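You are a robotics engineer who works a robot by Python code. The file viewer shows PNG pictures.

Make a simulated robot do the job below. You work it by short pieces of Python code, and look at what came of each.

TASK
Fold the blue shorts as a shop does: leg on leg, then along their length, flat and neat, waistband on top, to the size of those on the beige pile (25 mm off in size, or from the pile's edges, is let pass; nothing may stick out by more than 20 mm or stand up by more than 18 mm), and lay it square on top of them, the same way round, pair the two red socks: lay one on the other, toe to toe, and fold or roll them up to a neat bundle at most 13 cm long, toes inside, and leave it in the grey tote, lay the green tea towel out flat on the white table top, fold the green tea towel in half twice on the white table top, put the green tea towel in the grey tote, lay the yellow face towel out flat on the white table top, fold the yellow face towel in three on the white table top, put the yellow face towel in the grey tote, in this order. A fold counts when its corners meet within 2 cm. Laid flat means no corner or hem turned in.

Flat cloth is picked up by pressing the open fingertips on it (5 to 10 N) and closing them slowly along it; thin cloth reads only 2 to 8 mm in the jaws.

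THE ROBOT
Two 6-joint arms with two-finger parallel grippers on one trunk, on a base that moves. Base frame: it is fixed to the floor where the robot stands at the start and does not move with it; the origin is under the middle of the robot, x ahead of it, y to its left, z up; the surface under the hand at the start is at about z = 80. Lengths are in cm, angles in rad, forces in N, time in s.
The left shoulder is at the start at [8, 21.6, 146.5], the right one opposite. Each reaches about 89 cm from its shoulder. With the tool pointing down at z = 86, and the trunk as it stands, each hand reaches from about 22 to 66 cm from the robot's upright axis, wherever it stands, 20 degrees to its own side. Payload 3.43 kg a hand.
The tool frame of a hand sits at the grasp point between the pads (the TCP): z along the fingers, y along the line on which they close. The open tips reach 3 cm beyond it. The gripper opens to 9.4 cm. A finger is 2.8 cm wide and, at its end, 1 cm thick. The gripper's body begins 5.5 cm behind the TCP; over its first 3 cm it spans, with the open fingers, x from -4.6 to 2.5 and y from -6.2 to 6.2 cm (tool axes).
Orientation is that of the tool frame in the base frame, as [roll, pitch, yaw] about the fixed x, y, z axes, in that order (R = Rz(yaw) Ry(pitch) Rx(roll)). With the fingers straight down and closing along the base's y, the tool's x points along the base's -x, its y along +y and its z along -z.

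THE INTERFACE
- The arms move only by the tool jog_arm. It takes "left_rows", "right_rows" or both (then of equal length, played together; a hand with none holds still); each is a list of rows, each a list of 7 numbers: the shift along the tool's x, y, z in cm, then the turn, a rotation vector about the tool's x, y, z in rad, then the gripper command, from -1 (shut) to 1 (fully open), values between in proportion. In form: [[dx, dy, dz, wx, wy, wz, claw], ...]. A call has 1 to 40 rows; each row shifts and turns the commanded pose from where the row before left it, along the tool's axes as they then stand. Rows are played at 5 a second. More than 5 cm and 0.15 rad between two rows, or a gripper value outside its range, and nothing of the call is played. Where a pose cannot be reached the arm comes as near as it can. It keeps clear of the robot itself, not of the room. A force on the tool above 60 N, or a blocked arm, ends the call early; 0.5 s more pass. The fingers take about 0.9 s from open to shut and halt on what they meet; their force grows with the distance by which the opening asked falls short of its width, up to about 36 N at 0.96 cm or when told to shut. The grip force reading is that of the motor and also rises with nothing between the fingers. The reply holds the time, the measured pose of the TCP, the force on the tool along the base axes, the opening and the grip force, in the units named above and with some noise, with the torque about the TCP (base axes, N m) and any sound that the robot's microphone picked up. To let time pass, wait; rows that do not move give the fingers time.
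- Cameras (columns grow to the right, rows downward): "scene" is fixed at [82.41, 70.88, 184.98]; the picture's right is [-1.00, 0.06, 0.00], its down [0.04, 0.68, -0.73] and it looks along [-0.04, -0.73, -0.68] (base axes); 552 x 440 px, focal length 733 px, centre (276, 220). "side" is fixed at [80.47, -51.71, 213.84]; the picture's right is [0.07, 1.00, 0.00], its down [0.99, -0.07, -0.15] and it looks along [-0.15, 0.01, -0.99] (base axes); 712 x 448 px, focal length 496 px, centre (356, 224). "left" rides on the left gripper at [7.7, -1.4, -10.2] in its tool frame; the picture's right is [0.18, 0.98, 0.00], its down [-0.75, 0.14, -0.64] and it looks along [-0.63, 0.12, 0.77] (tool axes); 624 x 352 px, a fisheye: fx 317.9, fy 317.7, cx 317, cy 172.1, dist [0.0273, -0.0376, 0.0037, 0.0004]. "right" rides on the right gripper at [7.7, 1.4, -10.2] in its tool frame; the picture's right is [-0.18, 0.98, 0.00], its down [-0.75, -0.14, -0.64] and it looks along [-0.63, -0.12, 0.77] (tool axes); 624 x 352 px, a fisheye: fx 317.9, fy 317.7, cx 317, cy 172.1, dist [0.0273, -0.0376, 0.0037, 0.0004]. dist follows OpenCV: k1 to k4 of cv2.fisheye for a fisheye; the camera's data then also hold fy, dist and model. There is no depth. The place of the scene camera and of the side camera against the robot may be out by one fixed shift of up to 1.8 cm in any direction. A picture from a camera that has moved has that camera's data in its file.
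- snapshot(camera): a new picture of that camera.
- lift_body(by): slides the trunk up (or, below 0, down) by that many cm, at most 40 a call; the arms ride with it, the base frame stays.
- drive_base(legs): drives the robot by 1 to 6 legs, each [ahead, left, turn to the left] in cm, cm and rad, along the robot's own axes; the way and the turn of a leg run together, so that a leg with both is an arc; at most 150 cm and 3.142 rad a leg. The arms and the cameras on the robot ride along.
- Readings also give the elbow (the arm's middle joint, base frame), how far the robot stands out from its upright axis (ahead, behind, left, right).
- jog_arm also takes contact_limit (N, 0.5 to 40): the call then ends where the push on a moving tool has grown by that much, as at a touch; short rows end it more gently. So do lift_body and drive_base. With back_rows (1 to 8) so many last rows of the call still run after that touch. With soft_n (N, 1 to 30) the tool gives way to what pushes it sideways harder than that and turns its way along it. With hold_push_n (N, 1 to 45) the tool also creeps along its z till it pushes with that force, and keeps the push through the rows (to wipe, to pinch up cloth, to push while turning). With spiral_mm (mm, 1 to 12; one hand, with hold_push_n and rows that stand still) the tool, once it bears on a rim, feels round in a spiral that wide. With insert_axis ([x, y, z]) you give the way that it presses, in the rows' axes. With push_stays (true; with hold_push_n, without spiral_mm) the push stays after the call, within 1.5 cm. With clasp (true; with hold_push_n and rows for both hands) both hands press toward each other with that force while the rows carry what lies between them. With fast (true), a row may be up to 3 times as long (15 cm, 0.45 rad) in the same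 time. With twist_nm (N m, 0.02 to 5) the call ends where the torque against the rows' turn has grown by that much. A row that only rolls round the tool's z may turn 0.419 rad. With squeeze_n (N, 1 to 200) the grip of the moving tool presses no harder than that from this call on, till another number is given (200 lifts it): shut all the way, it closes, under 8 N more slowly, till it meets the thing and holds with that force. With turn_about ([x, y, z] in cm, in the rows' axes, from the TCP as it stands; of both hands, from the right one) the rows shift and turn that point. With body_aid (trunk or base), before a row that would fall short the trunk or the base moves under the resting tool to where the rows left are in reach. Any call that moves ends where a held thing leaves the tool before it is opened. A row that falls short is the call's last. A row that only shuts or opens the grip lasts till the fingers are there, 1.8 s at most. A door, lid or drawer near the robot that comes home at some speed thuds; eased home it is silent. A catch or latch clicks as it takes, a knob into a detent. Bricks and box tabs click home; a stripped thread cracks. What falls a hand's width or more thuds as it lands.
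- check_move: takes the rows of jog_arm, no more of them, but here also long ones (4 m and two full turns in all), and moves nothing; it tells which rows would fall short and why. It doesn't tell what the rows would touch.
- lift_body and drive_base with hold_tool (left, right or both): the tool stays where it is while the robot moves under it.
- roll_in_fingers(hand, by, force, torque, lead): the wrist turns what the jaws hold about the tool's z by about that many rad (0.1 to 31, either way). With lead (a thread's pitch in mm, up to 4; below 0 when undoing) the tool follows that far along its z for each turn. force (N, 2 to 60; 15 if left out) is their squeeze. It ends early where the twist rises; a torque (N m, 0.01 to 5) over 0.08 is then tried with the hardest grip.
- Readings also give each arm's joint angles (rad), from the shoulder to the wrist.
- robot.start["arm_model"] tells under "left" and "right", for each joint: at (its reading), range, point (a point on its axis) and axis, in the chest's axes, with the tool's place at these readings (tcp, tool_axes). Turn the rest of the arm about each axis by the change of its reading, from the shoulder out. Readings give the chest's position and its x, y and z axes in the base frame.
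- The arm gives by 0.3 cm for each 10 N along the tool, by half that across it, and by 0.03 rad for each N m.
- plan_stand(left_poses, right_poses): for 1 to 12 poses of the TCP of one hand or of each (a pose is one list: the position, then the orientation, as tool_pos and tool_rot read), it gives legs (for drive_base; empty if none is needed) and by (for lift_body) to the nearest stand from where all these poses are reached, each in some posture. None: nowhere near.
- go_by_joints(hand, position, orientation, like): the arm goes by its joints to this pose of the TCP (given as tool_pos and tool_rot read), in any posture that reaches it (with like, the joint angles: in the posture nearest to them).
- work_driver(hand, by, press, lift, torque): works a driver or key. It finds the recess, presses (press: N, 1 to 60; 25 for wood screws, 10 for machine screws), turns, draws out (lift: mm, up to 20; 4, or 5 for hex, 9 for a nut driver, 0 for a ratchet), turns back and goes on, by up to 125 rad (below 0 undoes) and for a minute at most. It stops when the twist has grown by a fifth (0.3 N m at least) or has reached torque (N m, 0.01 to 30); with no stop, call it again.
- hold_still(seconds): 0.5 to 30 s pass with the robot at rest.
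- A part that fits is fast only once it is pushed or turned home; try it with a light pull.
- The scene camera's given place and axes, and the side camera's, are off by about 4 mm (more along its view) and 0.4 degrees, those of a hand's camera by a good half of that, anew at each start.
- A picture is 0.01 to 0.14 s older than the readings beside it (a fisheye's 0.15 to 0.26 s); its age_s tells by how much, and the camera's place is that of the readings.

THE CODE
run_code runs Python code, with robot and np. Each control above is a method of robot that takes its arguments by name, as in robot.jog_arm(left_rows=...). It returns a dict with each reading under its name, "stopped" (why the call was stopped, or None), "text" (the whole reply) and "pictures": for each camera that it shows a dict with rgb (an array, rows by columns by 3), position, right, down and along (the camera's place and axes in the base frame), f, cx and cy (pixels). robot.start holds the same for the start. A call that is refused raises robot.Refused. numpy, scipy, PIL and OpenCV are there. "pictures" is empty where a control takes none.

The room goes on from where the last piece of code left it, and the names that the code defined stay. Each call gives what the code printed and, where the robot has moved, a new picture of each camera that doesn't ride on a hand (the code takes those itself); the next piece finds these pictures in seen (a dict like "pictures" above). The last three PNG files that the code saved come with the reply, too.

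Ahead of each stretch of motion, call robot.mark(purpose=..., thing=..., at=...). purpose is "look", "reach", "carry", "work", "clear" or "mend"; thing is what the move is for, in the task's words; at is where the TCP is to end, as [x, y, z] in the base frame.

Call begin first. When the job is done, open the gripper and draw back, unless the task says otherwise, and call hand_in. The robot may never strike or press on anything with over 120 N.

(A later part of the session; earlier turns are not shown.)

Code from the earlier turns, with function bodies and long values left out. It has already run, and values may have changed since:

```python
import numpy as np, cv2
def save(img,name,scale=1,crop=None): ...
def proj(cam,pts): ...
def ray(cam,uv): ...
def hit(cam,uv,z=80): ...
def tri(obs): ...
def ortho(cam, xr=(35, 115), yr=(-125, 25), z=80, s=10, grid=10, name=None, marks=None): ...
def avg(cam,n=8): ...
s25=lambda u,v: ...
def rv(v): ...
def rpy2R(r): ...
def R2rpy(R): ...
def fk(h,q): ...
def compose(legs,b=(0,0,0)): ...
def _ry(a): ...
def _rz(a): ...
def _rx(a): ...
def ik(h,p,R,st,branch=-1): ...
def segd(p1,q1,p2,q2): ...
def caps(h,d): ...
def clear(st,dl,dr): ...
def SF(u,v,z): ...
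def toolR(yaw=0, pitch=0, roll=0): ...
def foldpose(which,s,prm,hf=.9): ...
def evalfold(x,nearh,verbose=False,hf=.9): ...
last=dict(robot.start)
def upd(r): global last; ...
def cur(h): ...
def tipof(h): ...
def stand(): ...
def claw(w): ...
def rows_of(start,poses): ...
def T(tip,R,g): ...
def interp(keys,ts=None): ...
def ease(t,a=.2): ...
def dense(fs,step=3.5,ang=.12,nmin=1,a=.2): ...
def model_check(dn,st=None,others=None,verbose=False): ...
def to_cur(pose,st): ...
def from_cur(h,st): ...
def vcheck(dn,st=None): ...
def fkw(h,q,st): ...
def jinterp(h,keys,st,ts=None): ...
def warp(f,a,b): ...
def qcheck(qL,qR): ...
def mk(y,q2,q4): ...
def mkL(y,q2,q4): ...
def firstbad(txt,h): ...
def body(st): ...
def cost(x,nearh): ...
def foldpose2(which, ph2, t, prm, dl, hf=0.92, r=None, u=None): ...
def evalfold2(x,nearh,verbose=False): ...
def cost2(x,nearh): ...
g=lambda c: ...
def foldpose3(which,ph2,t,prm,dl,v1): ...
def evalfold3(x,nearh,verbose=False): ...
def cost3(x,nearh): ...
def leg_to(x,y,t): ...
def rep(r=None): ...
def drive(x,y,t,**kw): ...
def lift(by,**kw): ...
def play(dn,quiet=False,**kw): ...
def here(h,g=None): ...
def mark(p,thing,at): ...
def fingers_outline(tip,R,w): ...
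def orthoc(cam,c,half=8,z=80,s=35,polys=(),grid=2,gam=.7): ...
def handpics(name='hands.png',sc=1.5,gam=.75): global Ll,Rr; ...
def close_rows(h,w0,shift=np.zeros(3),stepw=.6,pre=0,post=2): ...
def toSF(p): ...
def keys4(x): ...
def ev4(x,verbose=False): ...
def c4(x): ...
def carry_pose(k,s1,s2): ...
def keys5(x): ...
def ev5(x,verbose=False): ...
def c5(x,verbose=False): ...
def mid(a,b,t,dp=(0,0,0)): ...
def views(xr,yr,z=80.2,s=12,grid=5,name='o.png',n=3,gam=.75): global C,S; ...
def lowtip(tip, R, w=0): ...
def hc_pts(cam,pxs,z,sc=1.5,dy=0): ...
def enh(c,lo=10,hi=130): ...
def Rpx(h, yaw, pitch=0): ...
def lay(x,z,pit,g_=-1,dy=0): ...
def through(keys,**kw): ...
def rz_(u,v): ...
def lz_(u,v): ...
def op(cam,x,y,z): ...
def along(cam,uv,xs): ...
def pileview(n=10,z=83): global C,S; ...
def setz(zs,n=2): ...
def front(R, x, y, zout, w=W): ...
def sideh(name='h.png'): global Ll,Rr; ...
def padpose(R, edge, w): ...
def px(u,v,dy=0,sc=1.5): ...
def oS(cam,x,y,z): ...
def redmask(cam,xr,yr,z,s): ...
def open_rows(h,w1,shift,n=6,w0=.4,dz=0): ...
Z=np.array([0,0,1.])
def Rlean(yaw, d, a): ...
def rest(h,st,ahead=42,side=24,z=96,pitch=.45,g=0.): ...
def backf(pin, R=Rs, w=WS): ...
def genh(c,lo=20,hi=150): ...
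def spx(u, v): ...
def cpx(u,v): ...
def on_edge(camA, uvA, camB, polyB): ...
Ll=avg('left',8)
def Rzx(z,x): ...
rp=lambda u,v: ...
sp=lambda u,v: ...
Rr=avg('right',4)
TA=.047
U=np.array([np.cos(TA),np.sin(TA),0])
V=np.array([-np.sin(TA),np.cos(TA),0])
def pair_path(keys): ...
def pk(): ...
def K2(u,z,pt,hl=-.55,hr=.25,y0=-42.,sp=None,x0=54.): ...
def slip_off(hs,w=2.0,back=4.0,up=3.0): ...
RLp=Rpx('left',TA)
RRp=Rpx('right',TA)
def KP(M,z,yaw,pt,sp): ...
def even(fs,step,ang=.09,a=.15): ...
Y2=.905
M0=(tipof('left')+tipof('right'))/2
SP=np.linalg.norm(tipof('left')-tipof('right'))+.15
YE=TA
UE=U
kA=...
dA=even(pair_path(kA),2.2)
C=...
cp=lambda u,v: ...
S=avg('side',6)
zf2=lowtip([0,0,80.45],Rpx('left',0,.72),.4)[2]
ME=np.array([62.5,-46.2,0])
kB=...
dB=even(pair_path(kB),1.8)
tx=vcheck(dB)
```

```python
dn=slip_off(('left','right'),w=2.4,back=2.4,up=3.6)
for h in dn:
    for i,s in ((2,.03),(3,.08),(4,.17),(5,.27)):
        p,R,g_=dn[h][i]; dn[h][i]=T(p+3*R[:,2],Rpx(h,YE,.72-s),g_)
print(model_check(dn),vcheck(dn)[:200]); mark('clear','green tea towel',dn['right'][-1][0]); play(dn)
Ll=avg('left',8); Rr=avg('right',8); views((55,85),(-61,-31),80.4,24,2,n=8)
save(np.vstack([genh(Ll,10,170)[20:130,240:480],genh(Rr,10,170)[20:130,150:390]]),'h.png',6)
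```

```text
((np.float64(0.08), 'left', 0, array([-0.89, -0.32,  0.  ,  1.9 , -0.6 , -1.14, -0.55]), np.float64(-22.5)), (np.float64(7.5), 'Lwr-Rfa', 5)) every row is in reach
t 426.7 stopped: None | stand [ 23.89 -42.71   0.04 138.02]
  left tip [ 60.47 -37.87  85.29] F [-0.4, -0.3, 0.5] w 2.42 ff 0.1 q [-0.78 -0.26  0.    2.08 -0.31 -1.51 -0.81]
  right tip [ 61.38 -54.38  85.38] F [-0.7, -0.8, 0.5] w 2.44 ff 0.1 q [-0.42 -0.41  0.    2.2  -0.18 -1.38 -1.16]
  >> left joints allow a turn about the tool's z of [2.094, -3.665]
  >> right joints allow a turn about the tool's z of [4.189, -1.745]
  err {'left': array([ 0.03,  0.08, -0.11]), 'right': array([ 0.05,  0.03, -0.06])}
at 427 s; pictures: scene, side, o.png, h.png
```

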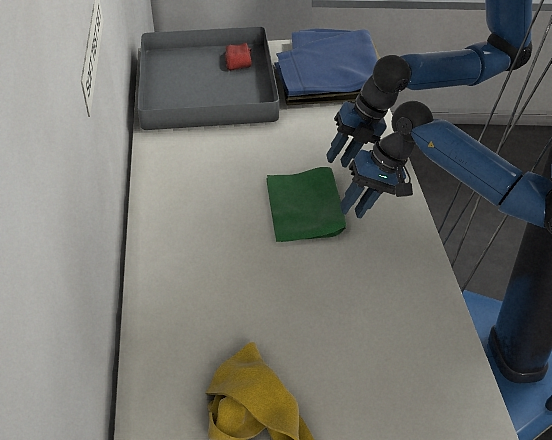

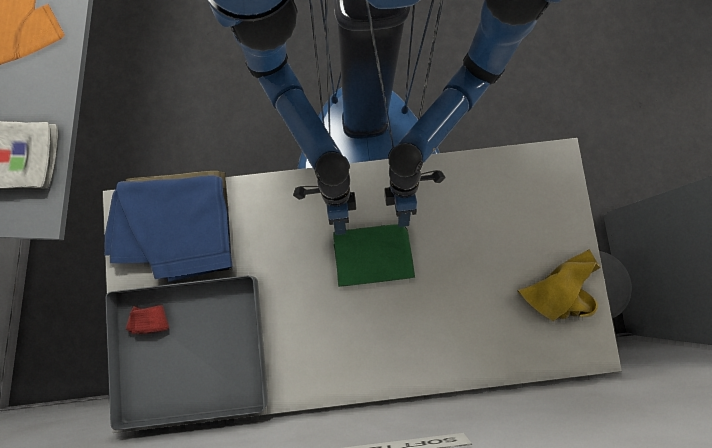

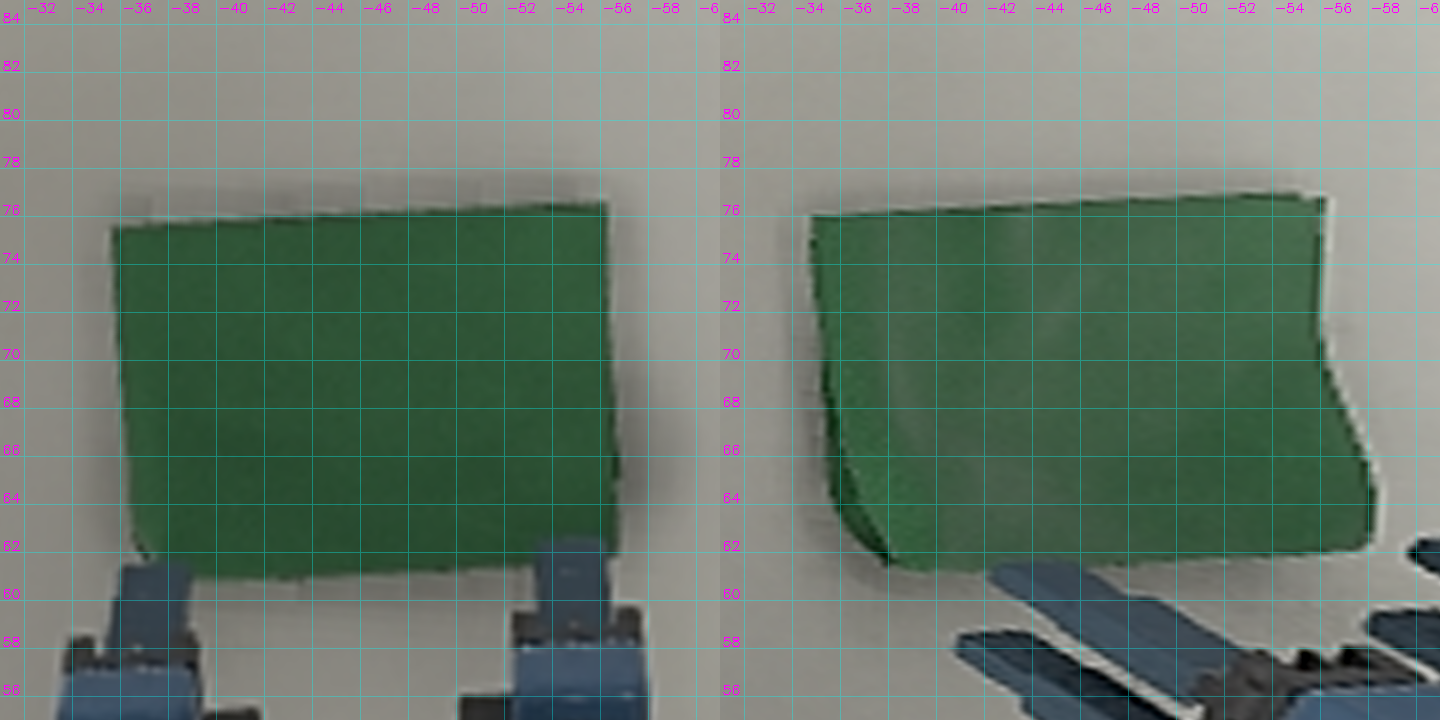

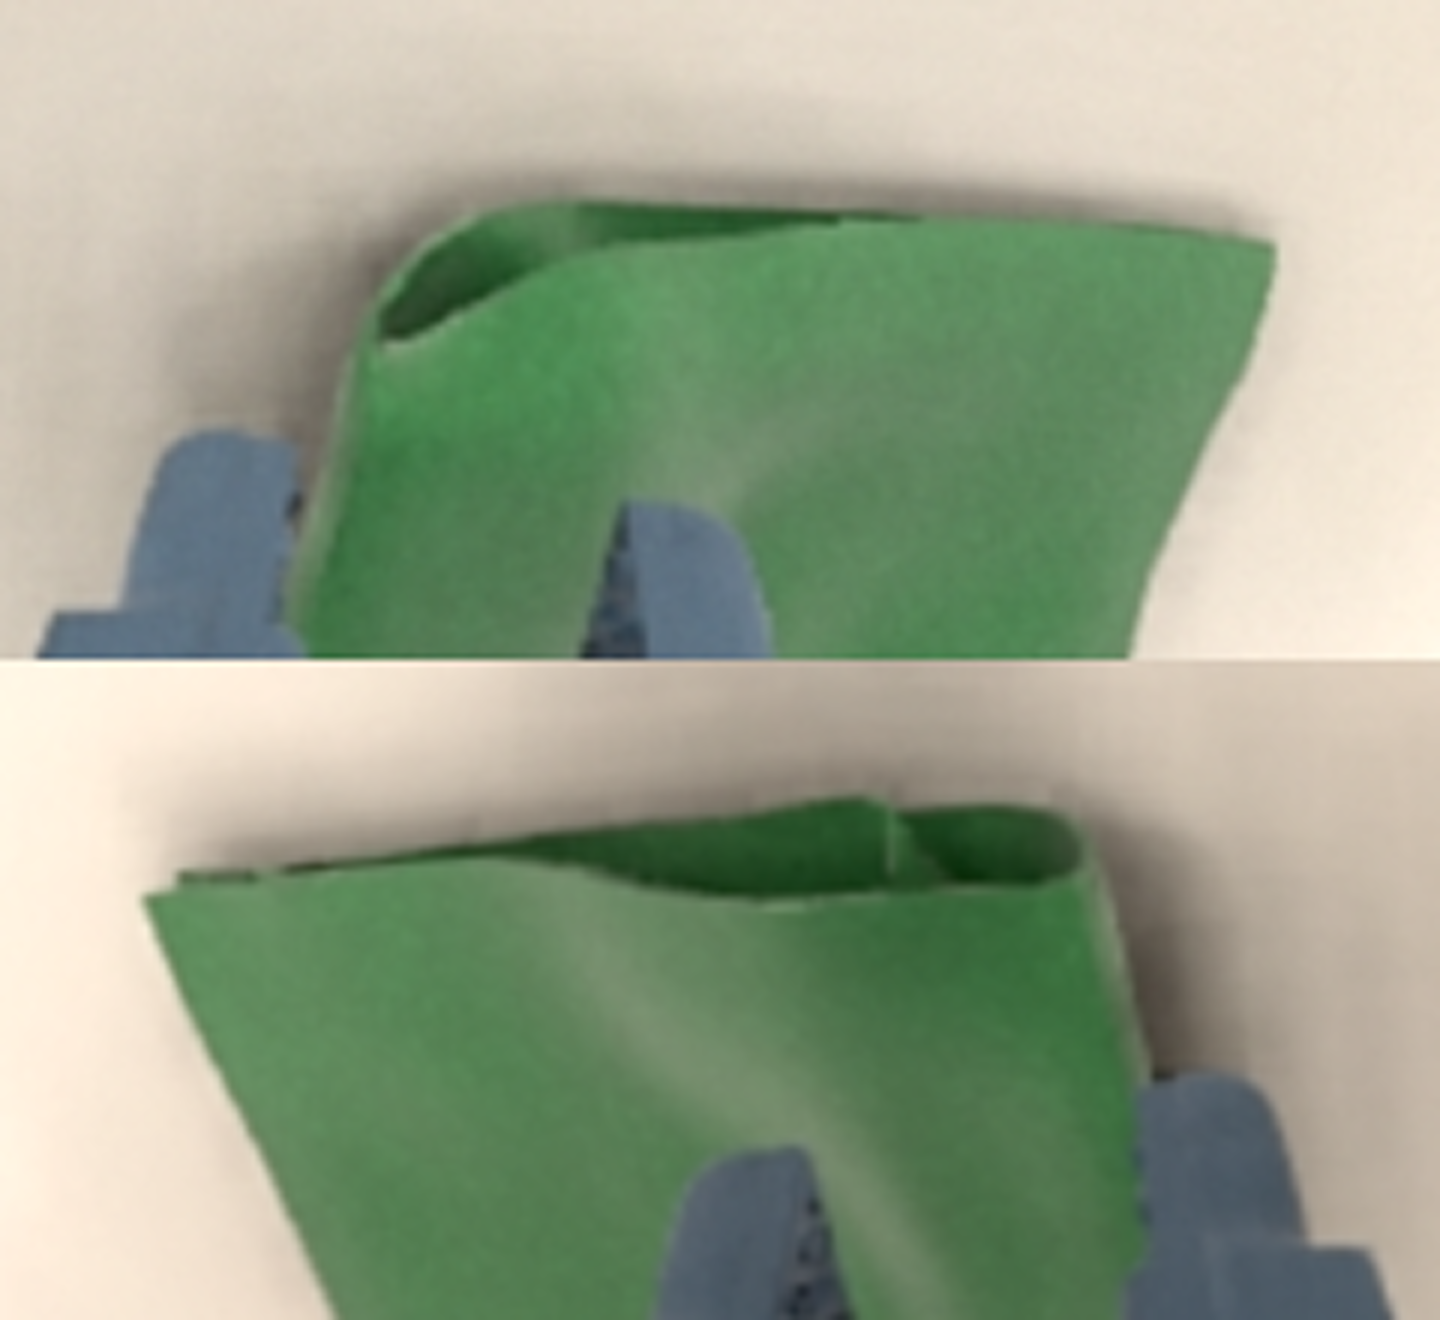

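```python
Rr=avg('right',20); C=avg('scene',20); S=avg('side',20)
a=cv2.resize(genh(Rr,5,140)[35:85,165:245].astype(np.uint8),None,fx=14,fy=14,interpolation=cv2.INTER_CUBIC)
save(a,'h.png')
b=cv2.resize(genh(C,5,120)[160:200,255:305].astype(np.uint8),None,fx=16,fy=16,interpolation=cv2.INTER_CUBIC)
c=cv2.resize(genh(S,5,140)[255:295,325:375].astype(np.uint8),None,fx=16,fy=16,interpolation=cv2.INTER_CUBIC)
save(np.hstack([b,c]),'s.png')
rp=lambda u,v:(150+(u+.5)/6-.5,20+(v-660+.5)/6-.5)
print(tri([(Rr,rp(145,897)),(S,oS(S,76.5,-56.3,80.4))]),tri([(Rr,rp(178,875)),(S,oS(S,76.6,-56.2,80.4))]),tri([(Rr,rp(780,905)),(S,oS(S,65.5,-56.8,80.4))]))
```

```text
(array([ 76.46594339, -56.10182478,  80.9312851 ]), [np.float64(0.1867175590791274), np.float64(0.1867175590791171)]) (array([ 76.55490335, -56.06135488,  80.18829365]), [np.float64(0.1508961126742618), np.float64(0.1508961126742429)]) (array([ 65.47156716, -56.37002435,  81.97482024]), [np.float64(0.42475063463902896), np.float64(0.42475063463903756)])
at 427 s; pictures: h.png, s.png
```

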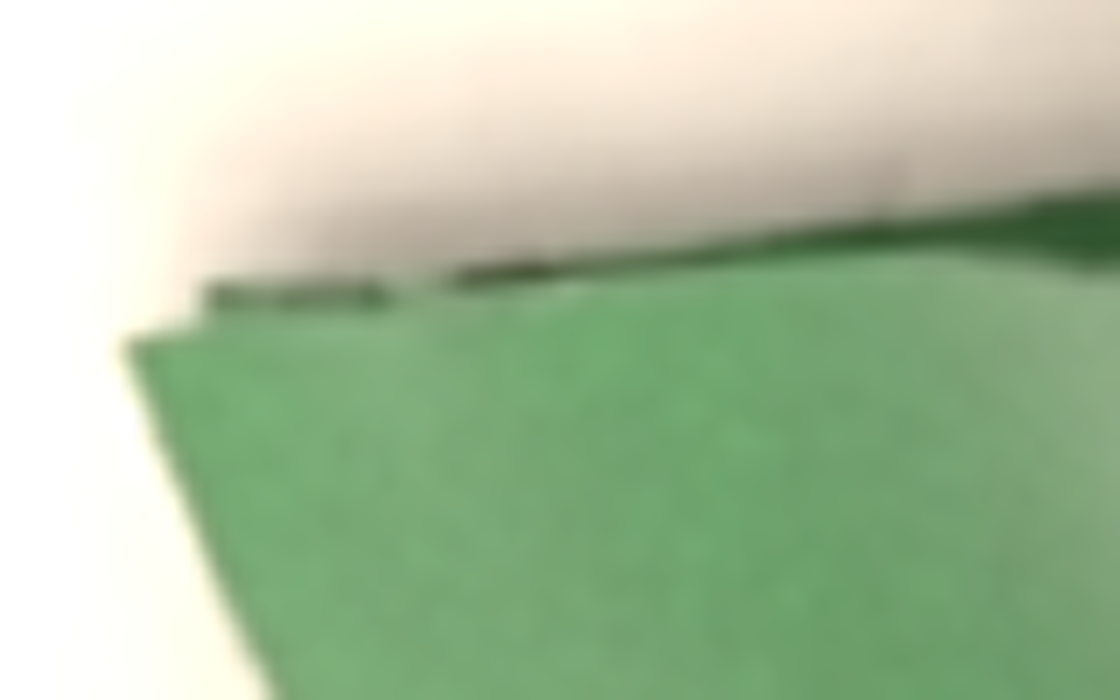

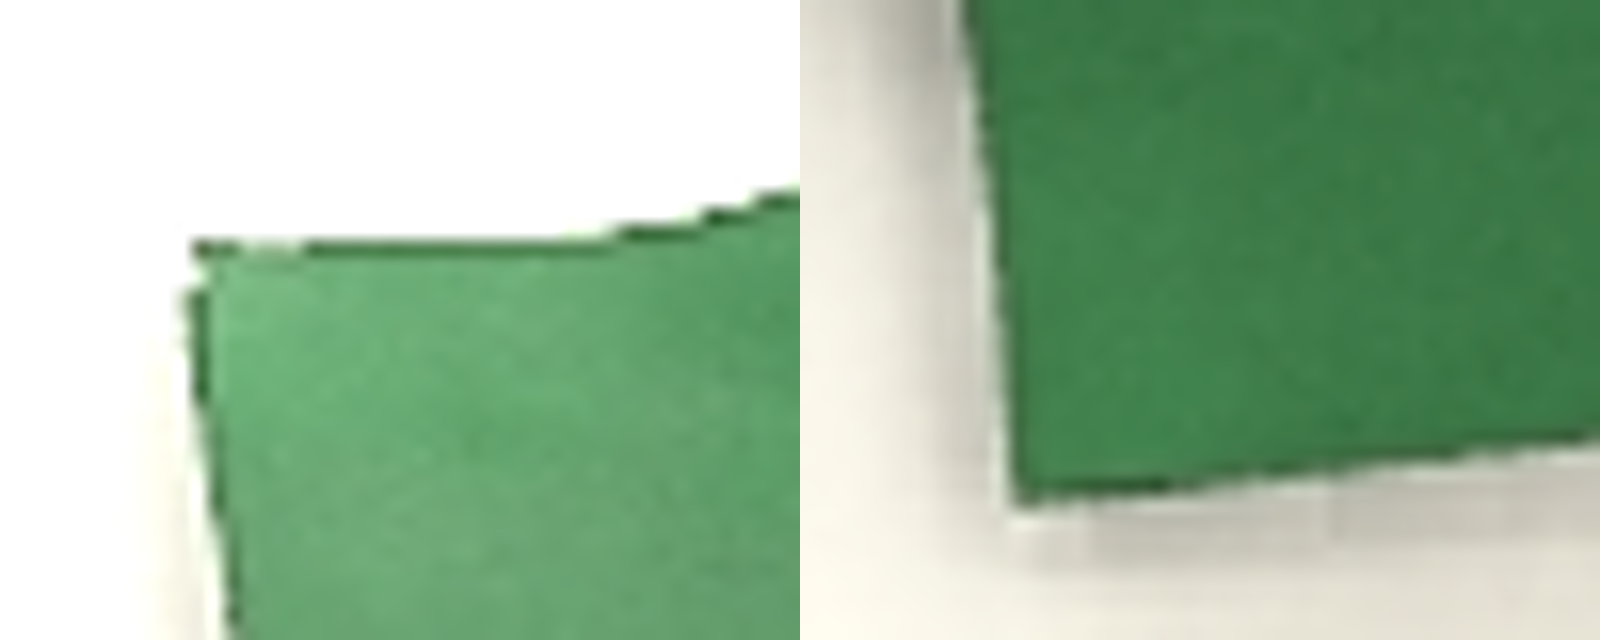

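```python
upd(robot.hold_still(seconds=1.5))
WG=4.5; GL=np.array([61.0,-39.4,0])+U*(.8+WG/2); GRr=np.array([61.6,-54.0,0])+U*(.8+WG/2)
fs={h:interp([here(h),T(p+Z*84.6,R,claw(WG)),T(p+Z*83.3,R,claw(WG)),T(p+Z*81.3,R,claw(WG))]) for h,p,R in (('left',GL,RLp),('right',GRr,RRp))}
dn=even(fs,1.6,.1); print(len(dn['left']),model_check(dn)); mark('reach','green tea towel',GRr+Z*83.4); play(dn,quiet=True)
handpics('h0.png')
r=play({h:close_rows(h,WG,U*1.0,.5,pre=6) for h in fs},hold_push_n=9)
Ll=avg('left',4); Rr=avg('right',4); save(np.vstack([genh(Ll,10,170)[30:170,220:520],genh(Rr,10,170)[30:170,110:410]]),'h.png',4.5)
```

```text
8 ((np.float64(0.15), 'right', 4, array([-0.27, -0.06,  0.  ,  1.95, -0.01, -1.86, -1.31]), np.float64(-24.0)), (np.float64(5.6), 'Lfa-Rwr', 4))
t 435.0 stopped: None | stand [ 23.66 -42.69   0.04 138.02]
  left tip [ 64.85 -39.31  80.34] F [-2.8, -1.0, 8.9] w 0.51 ff 4.8 q [-0.54  0.08  0.    1.66  0.   -1.73 -1.03]
  right tip [ 65.46 -53.75  80.54] F [-2.0, 1.1, 8.2] w 0.4 ff 35.8 q [-0.25 -0.03  0.    1.79  0.01 -1.76 -1.33]
  >> left joints allow a turn about the tool's z of [1.92, -4.014]
  >> right joints allow a turn about the tool's z of [4.189, -1.571]
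  err {'left': array([-0.18, -0.09, -0.98]), 'right': array([-0.1 ,  0.04, -0.78])}
at 435 s; pictures: scene, side, h0.png, h.png
```

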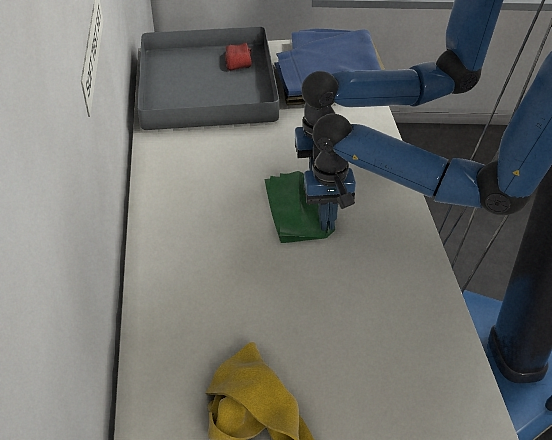

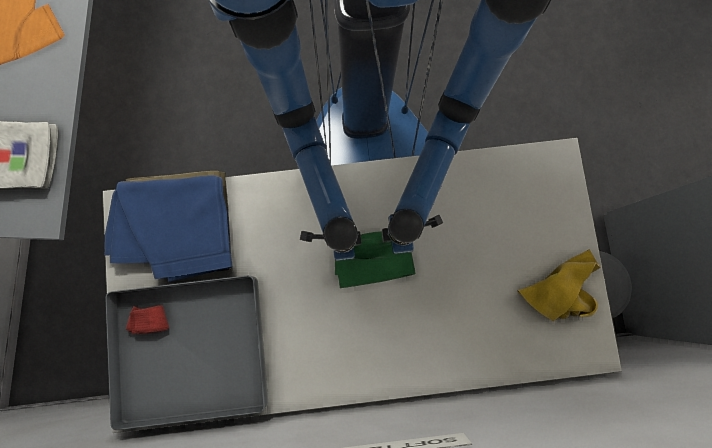

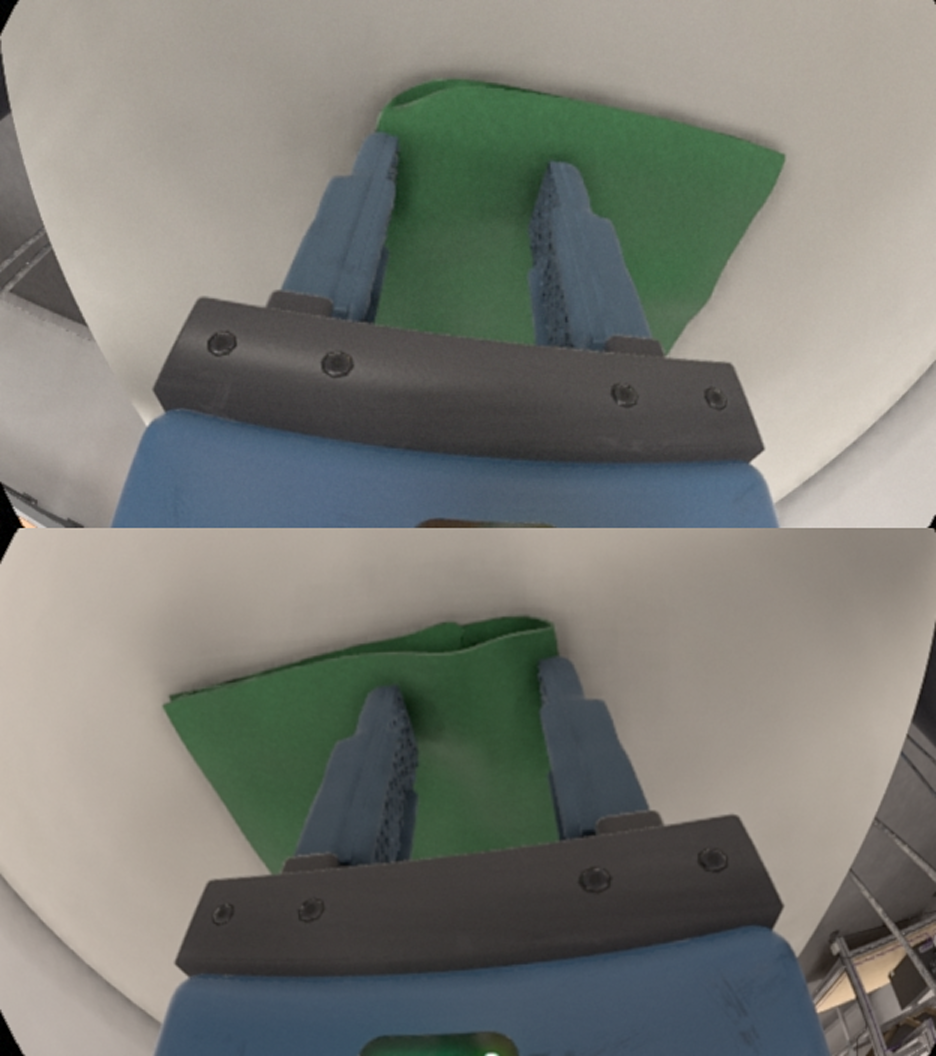

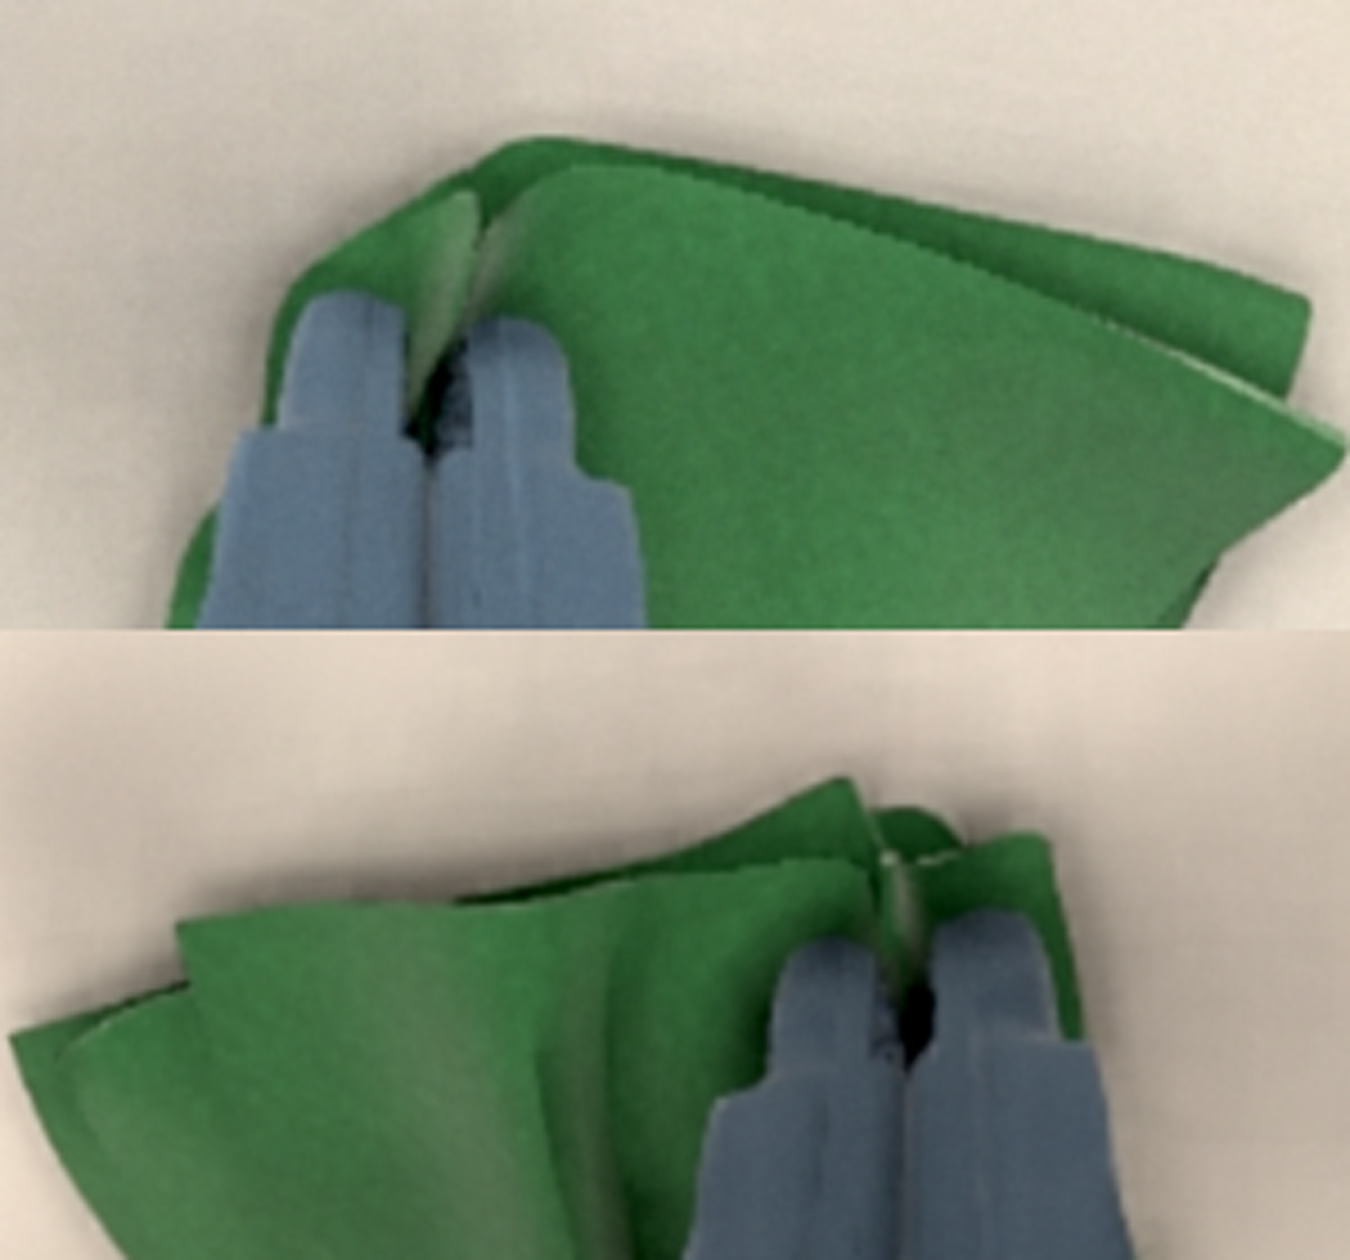

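```python
views((55,85),(-61,-31),80.4,24,2,n=10)
save(np.hstack([orthoc(Ll,(70,-42),11,80.4,34),orthoc(Rr,(70,-51),11,80.4,34)]),'h.png'); handpics()
```

```text
at 435 s; pictures: o.png, h.png, hands.png
```

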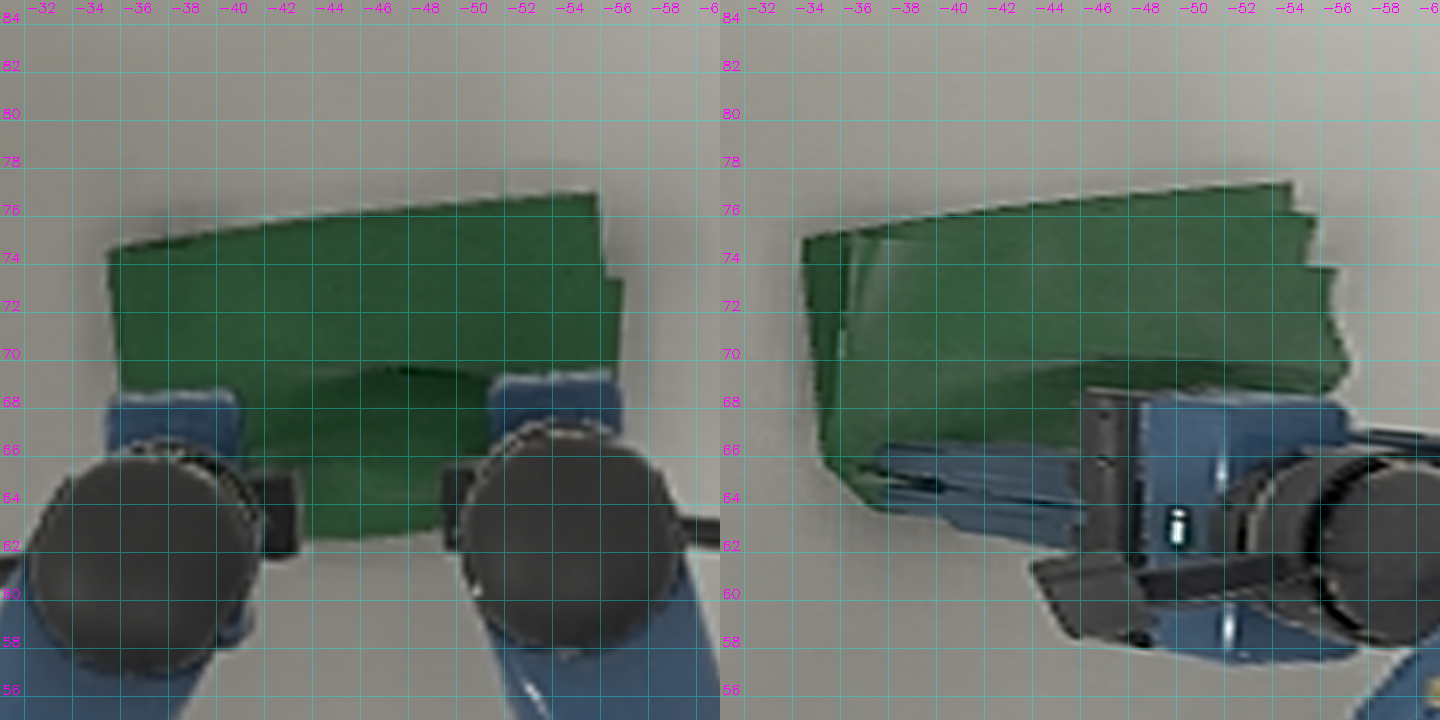

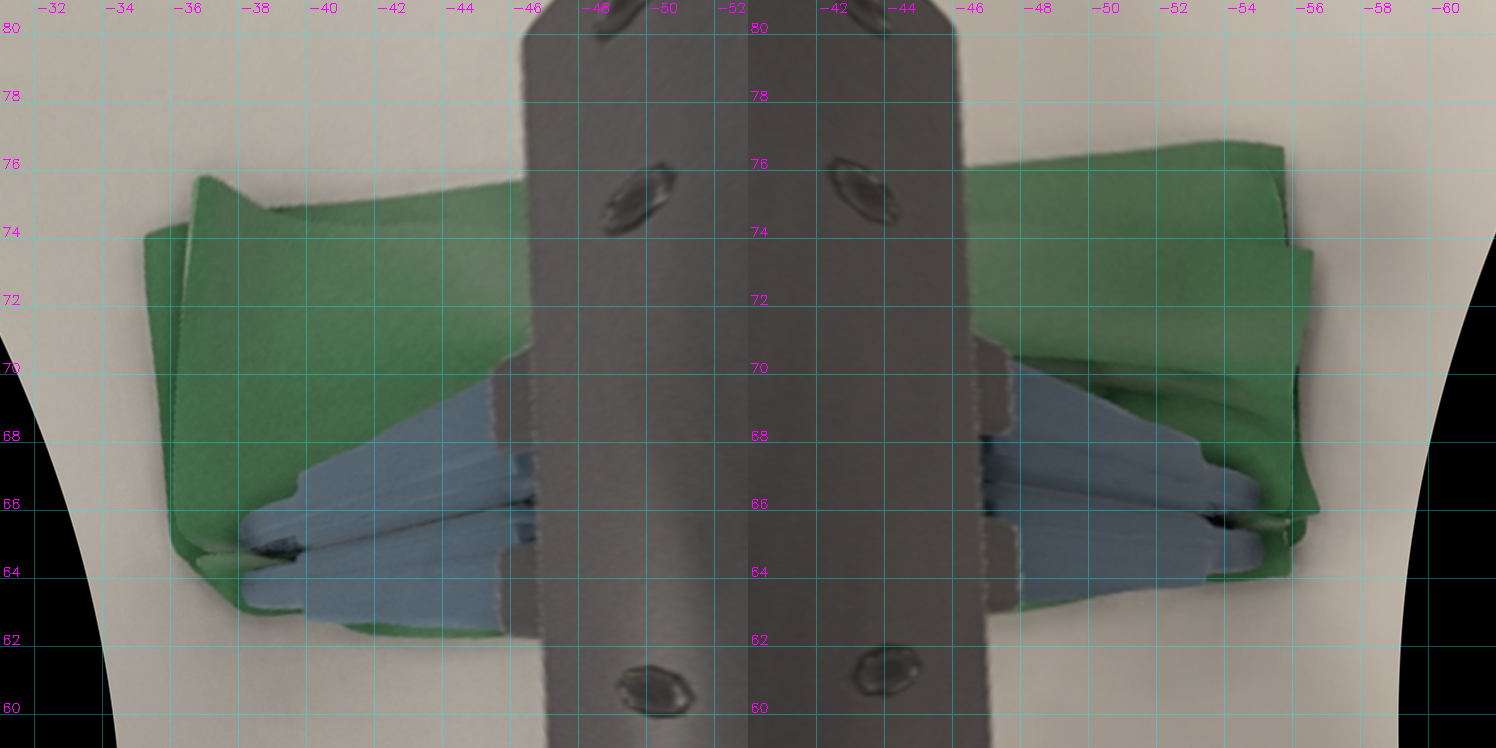

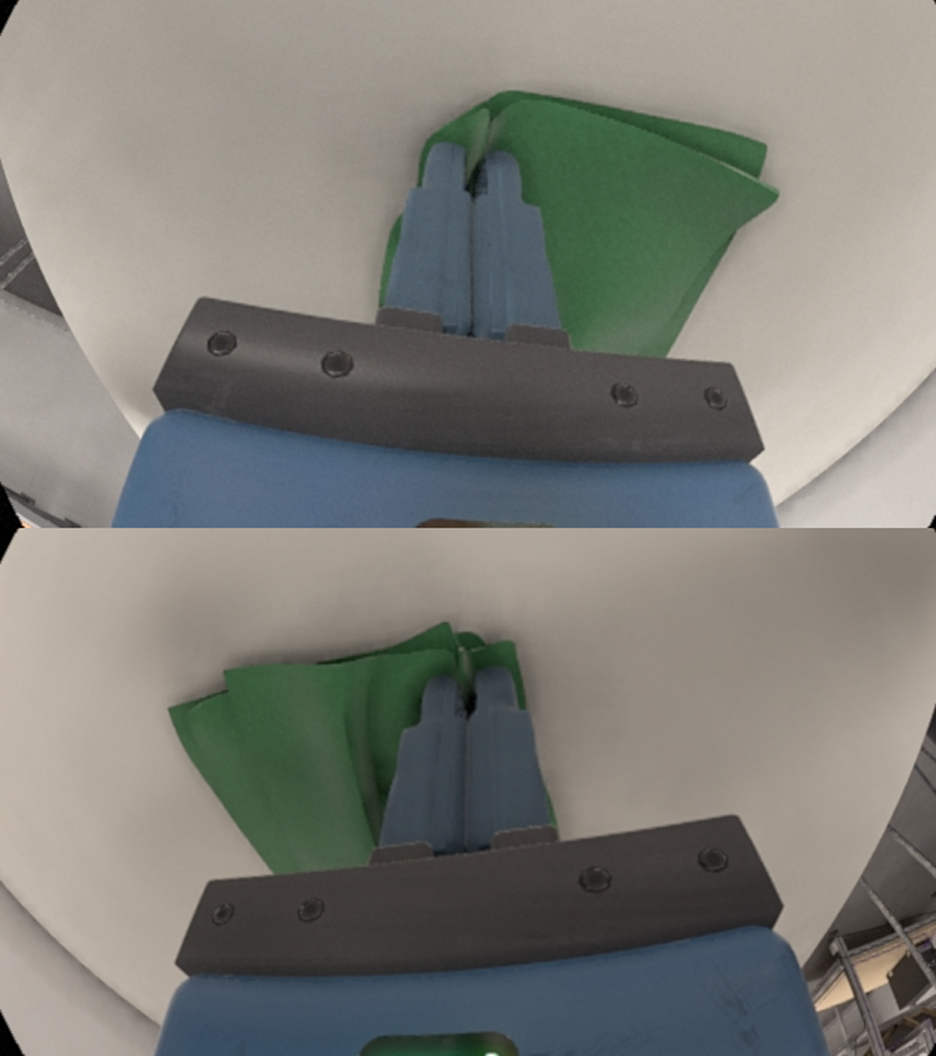

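```python
mark('mend','green tea towel',cur('right')[0]-U*1.0)
dn={h:open_rows(h,WG+.2,-U*.95,n=8,dz=.12) for h in ('left','right')}
r=play(dn)
views((55,85),(-61,-31),80.4,24,2,n=6); handpics()
```

```text
t 437.2 stopped: None | stand [ 23.8  -42.7    0.04 138.02]
  left tip [ 64.19 -39.31  80.28] F [1.7, 0.8, 7.0] w 4.75 ff 0.4 q [-0.55  0.06  0.    1.68 -0.   -1.73 -1.02]
  right tip [ 64.65 -53.82  80.47] F [1.2, 0.7, 5.6] w 4.73 ff 0.4 q [-0.26 -0.06  0.    1.82  0.   -1.76 -1.31]
  >> left joints allow a turn about the tool's z of [1.92, -4.014]
  >> right joints allow a turn about the tool's z of [4.189, -1.571]
  err {'left': array([ 0.28,  0.04, -0.18]), 'right': array([ 0.11, -0.01, -0.19])}
at 437 s; pictures: scene, side, o.png, hands.png
```

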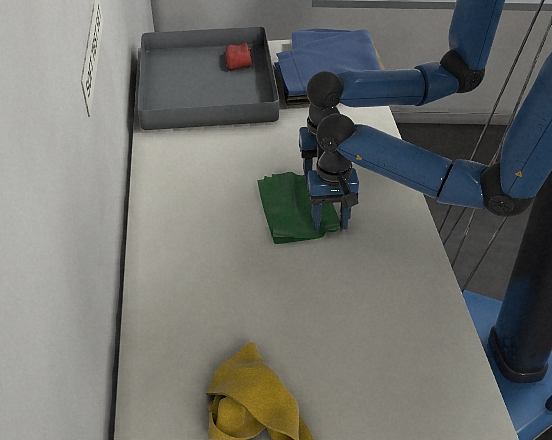

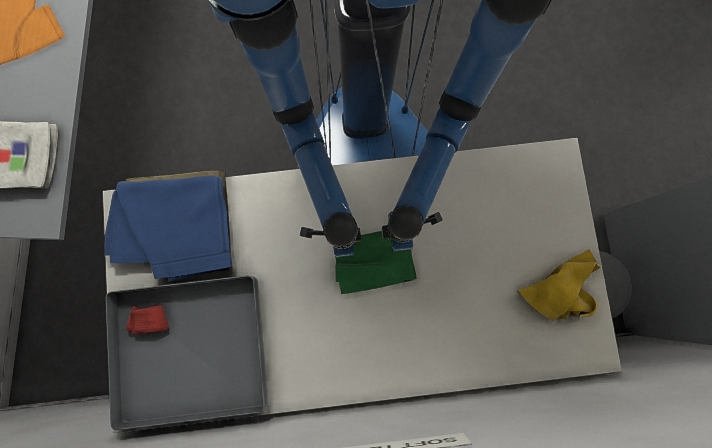

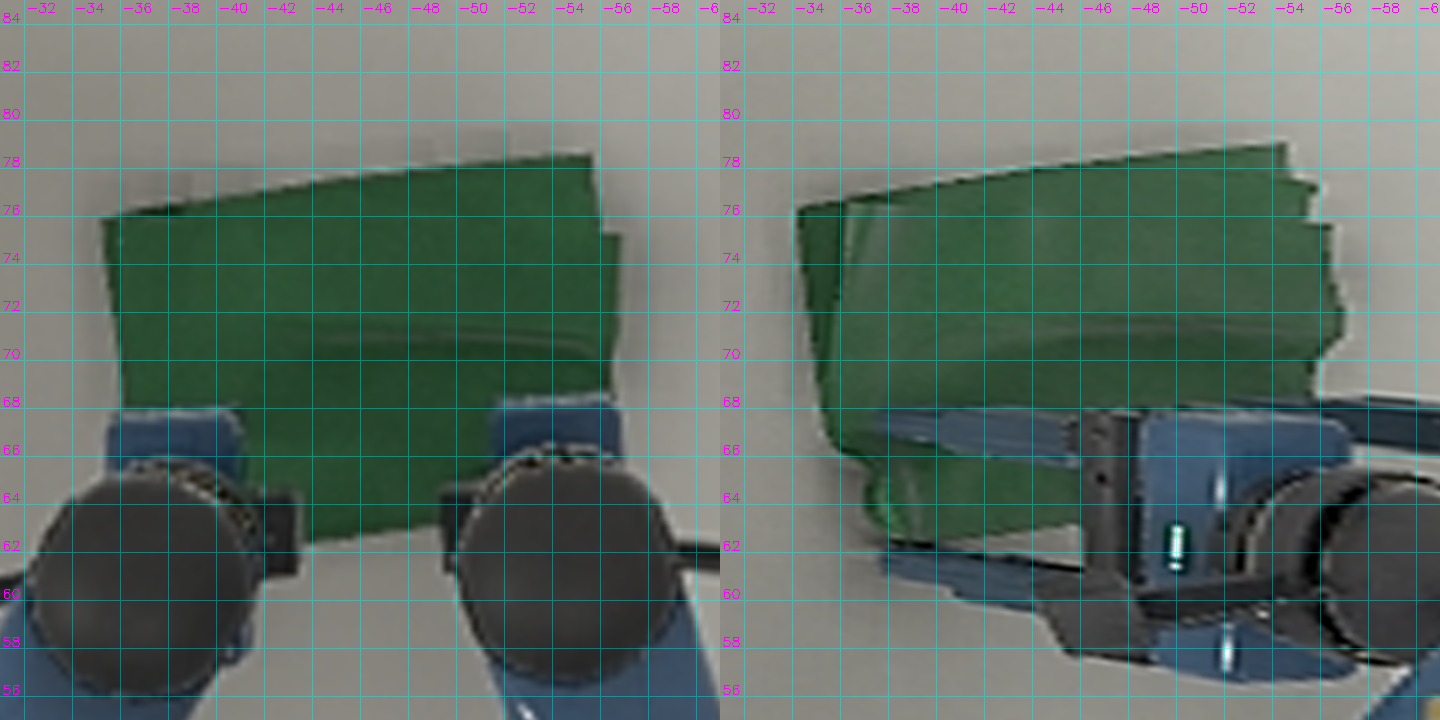

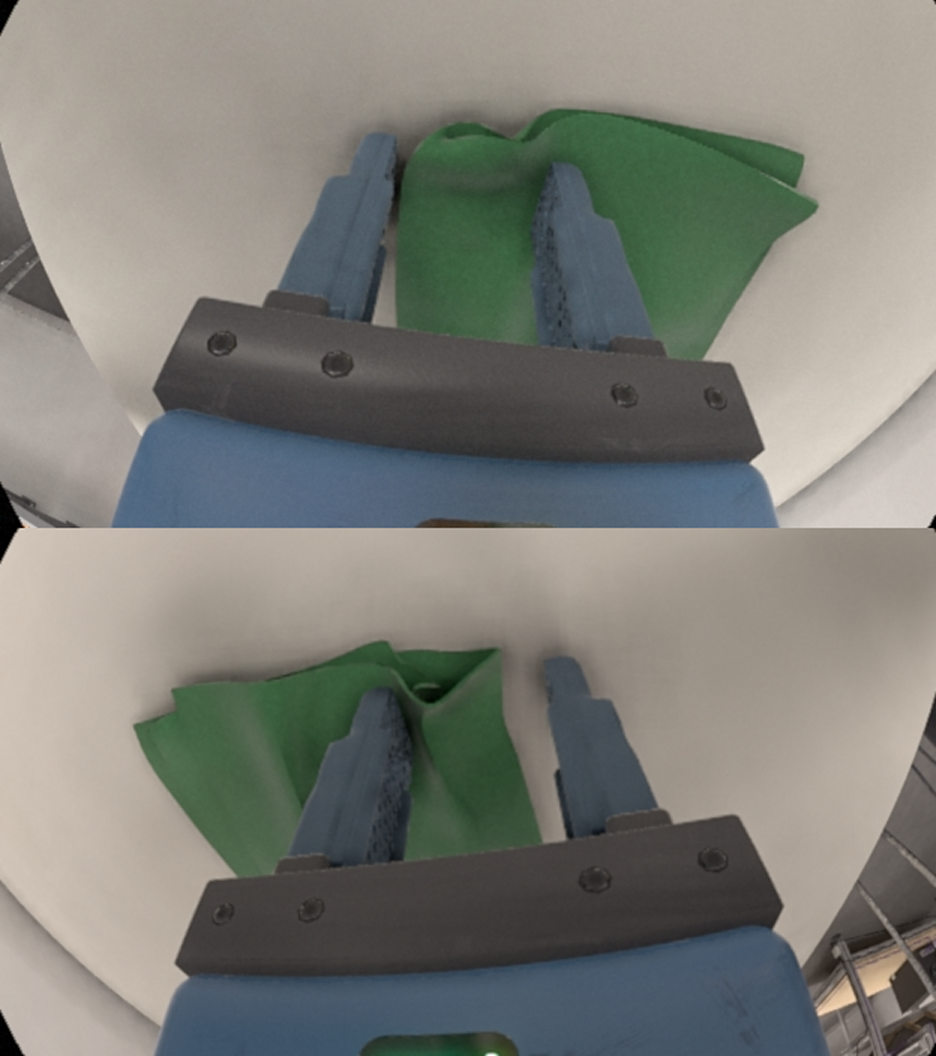

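```python
def edge_x(y): return 39.8+(13.2-y)*6.2/132.7
for bx in (1.4,-3,-6):
  st=np.array([bx,-43.7,.04,138.])
  for pt in (.9,1.1,1.25):
    out=[]
    for back in (0,5):
        k={h:[T([edge_x(y)-.3-back,y,80.2],Rpx(h,TA,pt),0)] for h,y in (('left',-40.2),('right',-54.8))}
        w,c=model_check(k,st); out.append((w[0],w[1],list(w[3]),c[:2]))
    print(bx,pt,out[0][0],out[0][2],out[0][3],'|',out[1][0],out[1][3])
for st in ([26,-91,-.1,138],[26,-91,-.1,134],[25,-90,-.1,132]):
    st=np.array(st,float)
    for x,z,pt in ((104,93,.9),(104,93,.7),(91,81.3,.55),(89,85,.4)):
        k=KP([x,-103.3],z,TA,pt,14.6); w,c=model_check({'left':[T(k[0],k[1],0)],'right':[T(k[2],k[3],0)]},st); print(st,x,z,pt,w[0],w[1],w[4],c[:2])
```

```text
1.4 0.9 0.03 [np.float64(-0.94), np.float64(-0.29), np.float64(0.0), np.float64(1.74), np.float64(-0.85), np.float64(-1.02), np.float64(-0.32)] (np.float64(5.6), 'Lfa-Rwr') | -0.16 (np.float64(4.7), 'Lfa-col')
1.4 1.1 -0.06 [np.float64(-1.03), np.float64(-0.29), np.float64(0.0), np.float64(1.61), np.float64(-1.17), np.float64(-0.99), np.float64(-0.0)] (np.float64(5.6), 'Lfa-Rwr') | -0.27 (np.float64(2.9), 'Lfa-col')
1.4 1.25 -0.12 [np.float64(-1.09), np.float64(-0.27), np.float64(0.0), np.float64(1.49), np.float64(-1.4), np.float64(-1.03), np.float64(0.23)] (np.float64(5.2), 'Lfa-col') | -0.33 (np.float64(1.8), 'Lfa-col')
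-3 0.9 0.15 [np.float64(-0.82), np.float64(-0.21), np.float64(0.0), np.float64(1.67), np.float64(-0.8), np.float64(-0.94), np.float64(-0.43)] (np.float64(5.6), 'Lfa-Rwr') | 0.01 (np.float64(5.6), 'Lfa-Rwr')
-3 1.1 0.08 [np.float64(-0.89), np.float64(-0.22), np.float64(0.0), np.float64(1.56), np.float64(-1.15), np.float64(-0.87), np.float64(-0.09)] (np.float64(5.6), 'Lfa-Rwr') | -0.09 (np.float64(5.6), 'Lfa-Rwr')
-3 1.25 0.04 [np.float64(-0.93), np.float64(-0.21), np.float64(0.0), np.float64(1.43), np.float64(-1.43), np.float64(-0.89), np.float64(0.19)] (np.float64(5.6), 'Lfa-Rwr') | -0.14 (np.float64(4.9), 'Lfa-col')
-6 0.9 0.22 [np.float64(-0.75), np.float64(-0.15), np.float64(0.0), np.float64(1.62), np.float64(-0.76), np.float64(-0.89), np.float64(-0.5)] (np.float64(5.6), 'Lfa-Rwr') | 0.1 (np.float64(5.6), 'Lfa-Rwr')
-6 1.1 0.16 [np.float64(-0.81), np.float64(-0.16), np.float64(0.0), np.float64(1.51), np.float64(-1.13), np.float64(-0.8), np.float64(-0.14)] (np.float64(5.6), 'Lfa-Rwr') | 0.02 (np.float64(5.6), 'Lfa-Rwr')
-6 1.25 0.12 [np.float64(-0.85), np.float64(-0.15), np.float64(0.0), np.float64(1.39), np.float64(-1.44), np.float64(-0.8), np.float64(0.17)] (np.float64(5.6), 'Lfa-Rwr') | -0.03 (np.float64(5.6), 'Lfa-Rwr')
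[ 26.  -91.   -0.1 138. ] 104 93 0.9 0.47 left -4.7 (np.float64(5.6), 'Lfa-Rfa')
[ 26.  -91.   -0.1 138. ] 104 93 0.7 0.37 left -3.7 (np.float64(5.6), 'Lfa-Rfa')
[ 26.  -91.   -0.1 138. ] 91 81.3 0.55 0.51 left -6.5 (np.float64(5.6), 'Lfa-Rfa')
[ 26.  -91.   -0.1 138. ] 89 85 0.4 0.53 left -8.7 (np.float64(5.6), 'Lfa-Rfa')
[ 26.  -91.   -0.1 134. ] 104 93 0.9 0.58 left -6.5 (np.float64(5.6), 'Lfa-Rfa')
[ 26.  -91.   -0.1 134. ] 104 93 0.7 0.53 left -5.3 (np.float64(5.6), 'Lfa-Rfa')
[ 26.  -91.   -0.1 134. ] 91 81.3 0.55 0.51 left -8.8 (np.float64(5.6), 'Lfa-Rfa')
[ 26.  -91.   -0.1 134. ] 89 85 0.4 0.53 left -10.8 (np.float64(5.6), 'Lfa-Rfa')
[ 25.  -90.   -0.1 132. ] 104 93 0.9 0.57 left -6.1 (np.float64(5.6), 'Lfa-Rfa')
[ 25.  -90.   -0.1 132. ] 104 93 0.7 0.47 left -4.7 (np.float64(5.6), 'Lfa-Rfa')
[ 25.  -90.   -0.1 132. ] 91 81.3 0.55 0.51 left -8.7 (np.float64(5.6), 'Lfa-Rfa')
[ 25.  -90.   -0.1 132. ] 89 85 0.4 0.51 left -10.4 (np.float64(5.6), 'Lfa-Rfa')
at 437 s; pictures: none, as the robot has not moved
```

```python
mark('mend','green tea towel',cur('right')[0]-U*24)
b=last['robot x, y, heading']
r=upd(robot.drive_base(legs=[[-22.3,0,0]])); rep(r)
views((34,64),(-62,-32),80.4,24,2,n=6); handpics()
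```

```text
t 439.1 stopped: None | stand [  1.93 -43.54   0.04 138.04]
  left tip [ 42.11 -40.25  80.28] F [-1.3, -1.4, 8.5] w 4.71 ff 0.1 q [-0.55  0.06  0.    1.68 -0.   -1.74 -1.02]
  right tip [ 42.58 -54.85  80.47] F [-1.3, 0.4, 5.5] w 4.69 ff 0.0 q [-0.26 -0.06  0.    1.82  0.   -1.76 -1.31]
at 440 s; pictures: scene, side, o.png, hands.png
```

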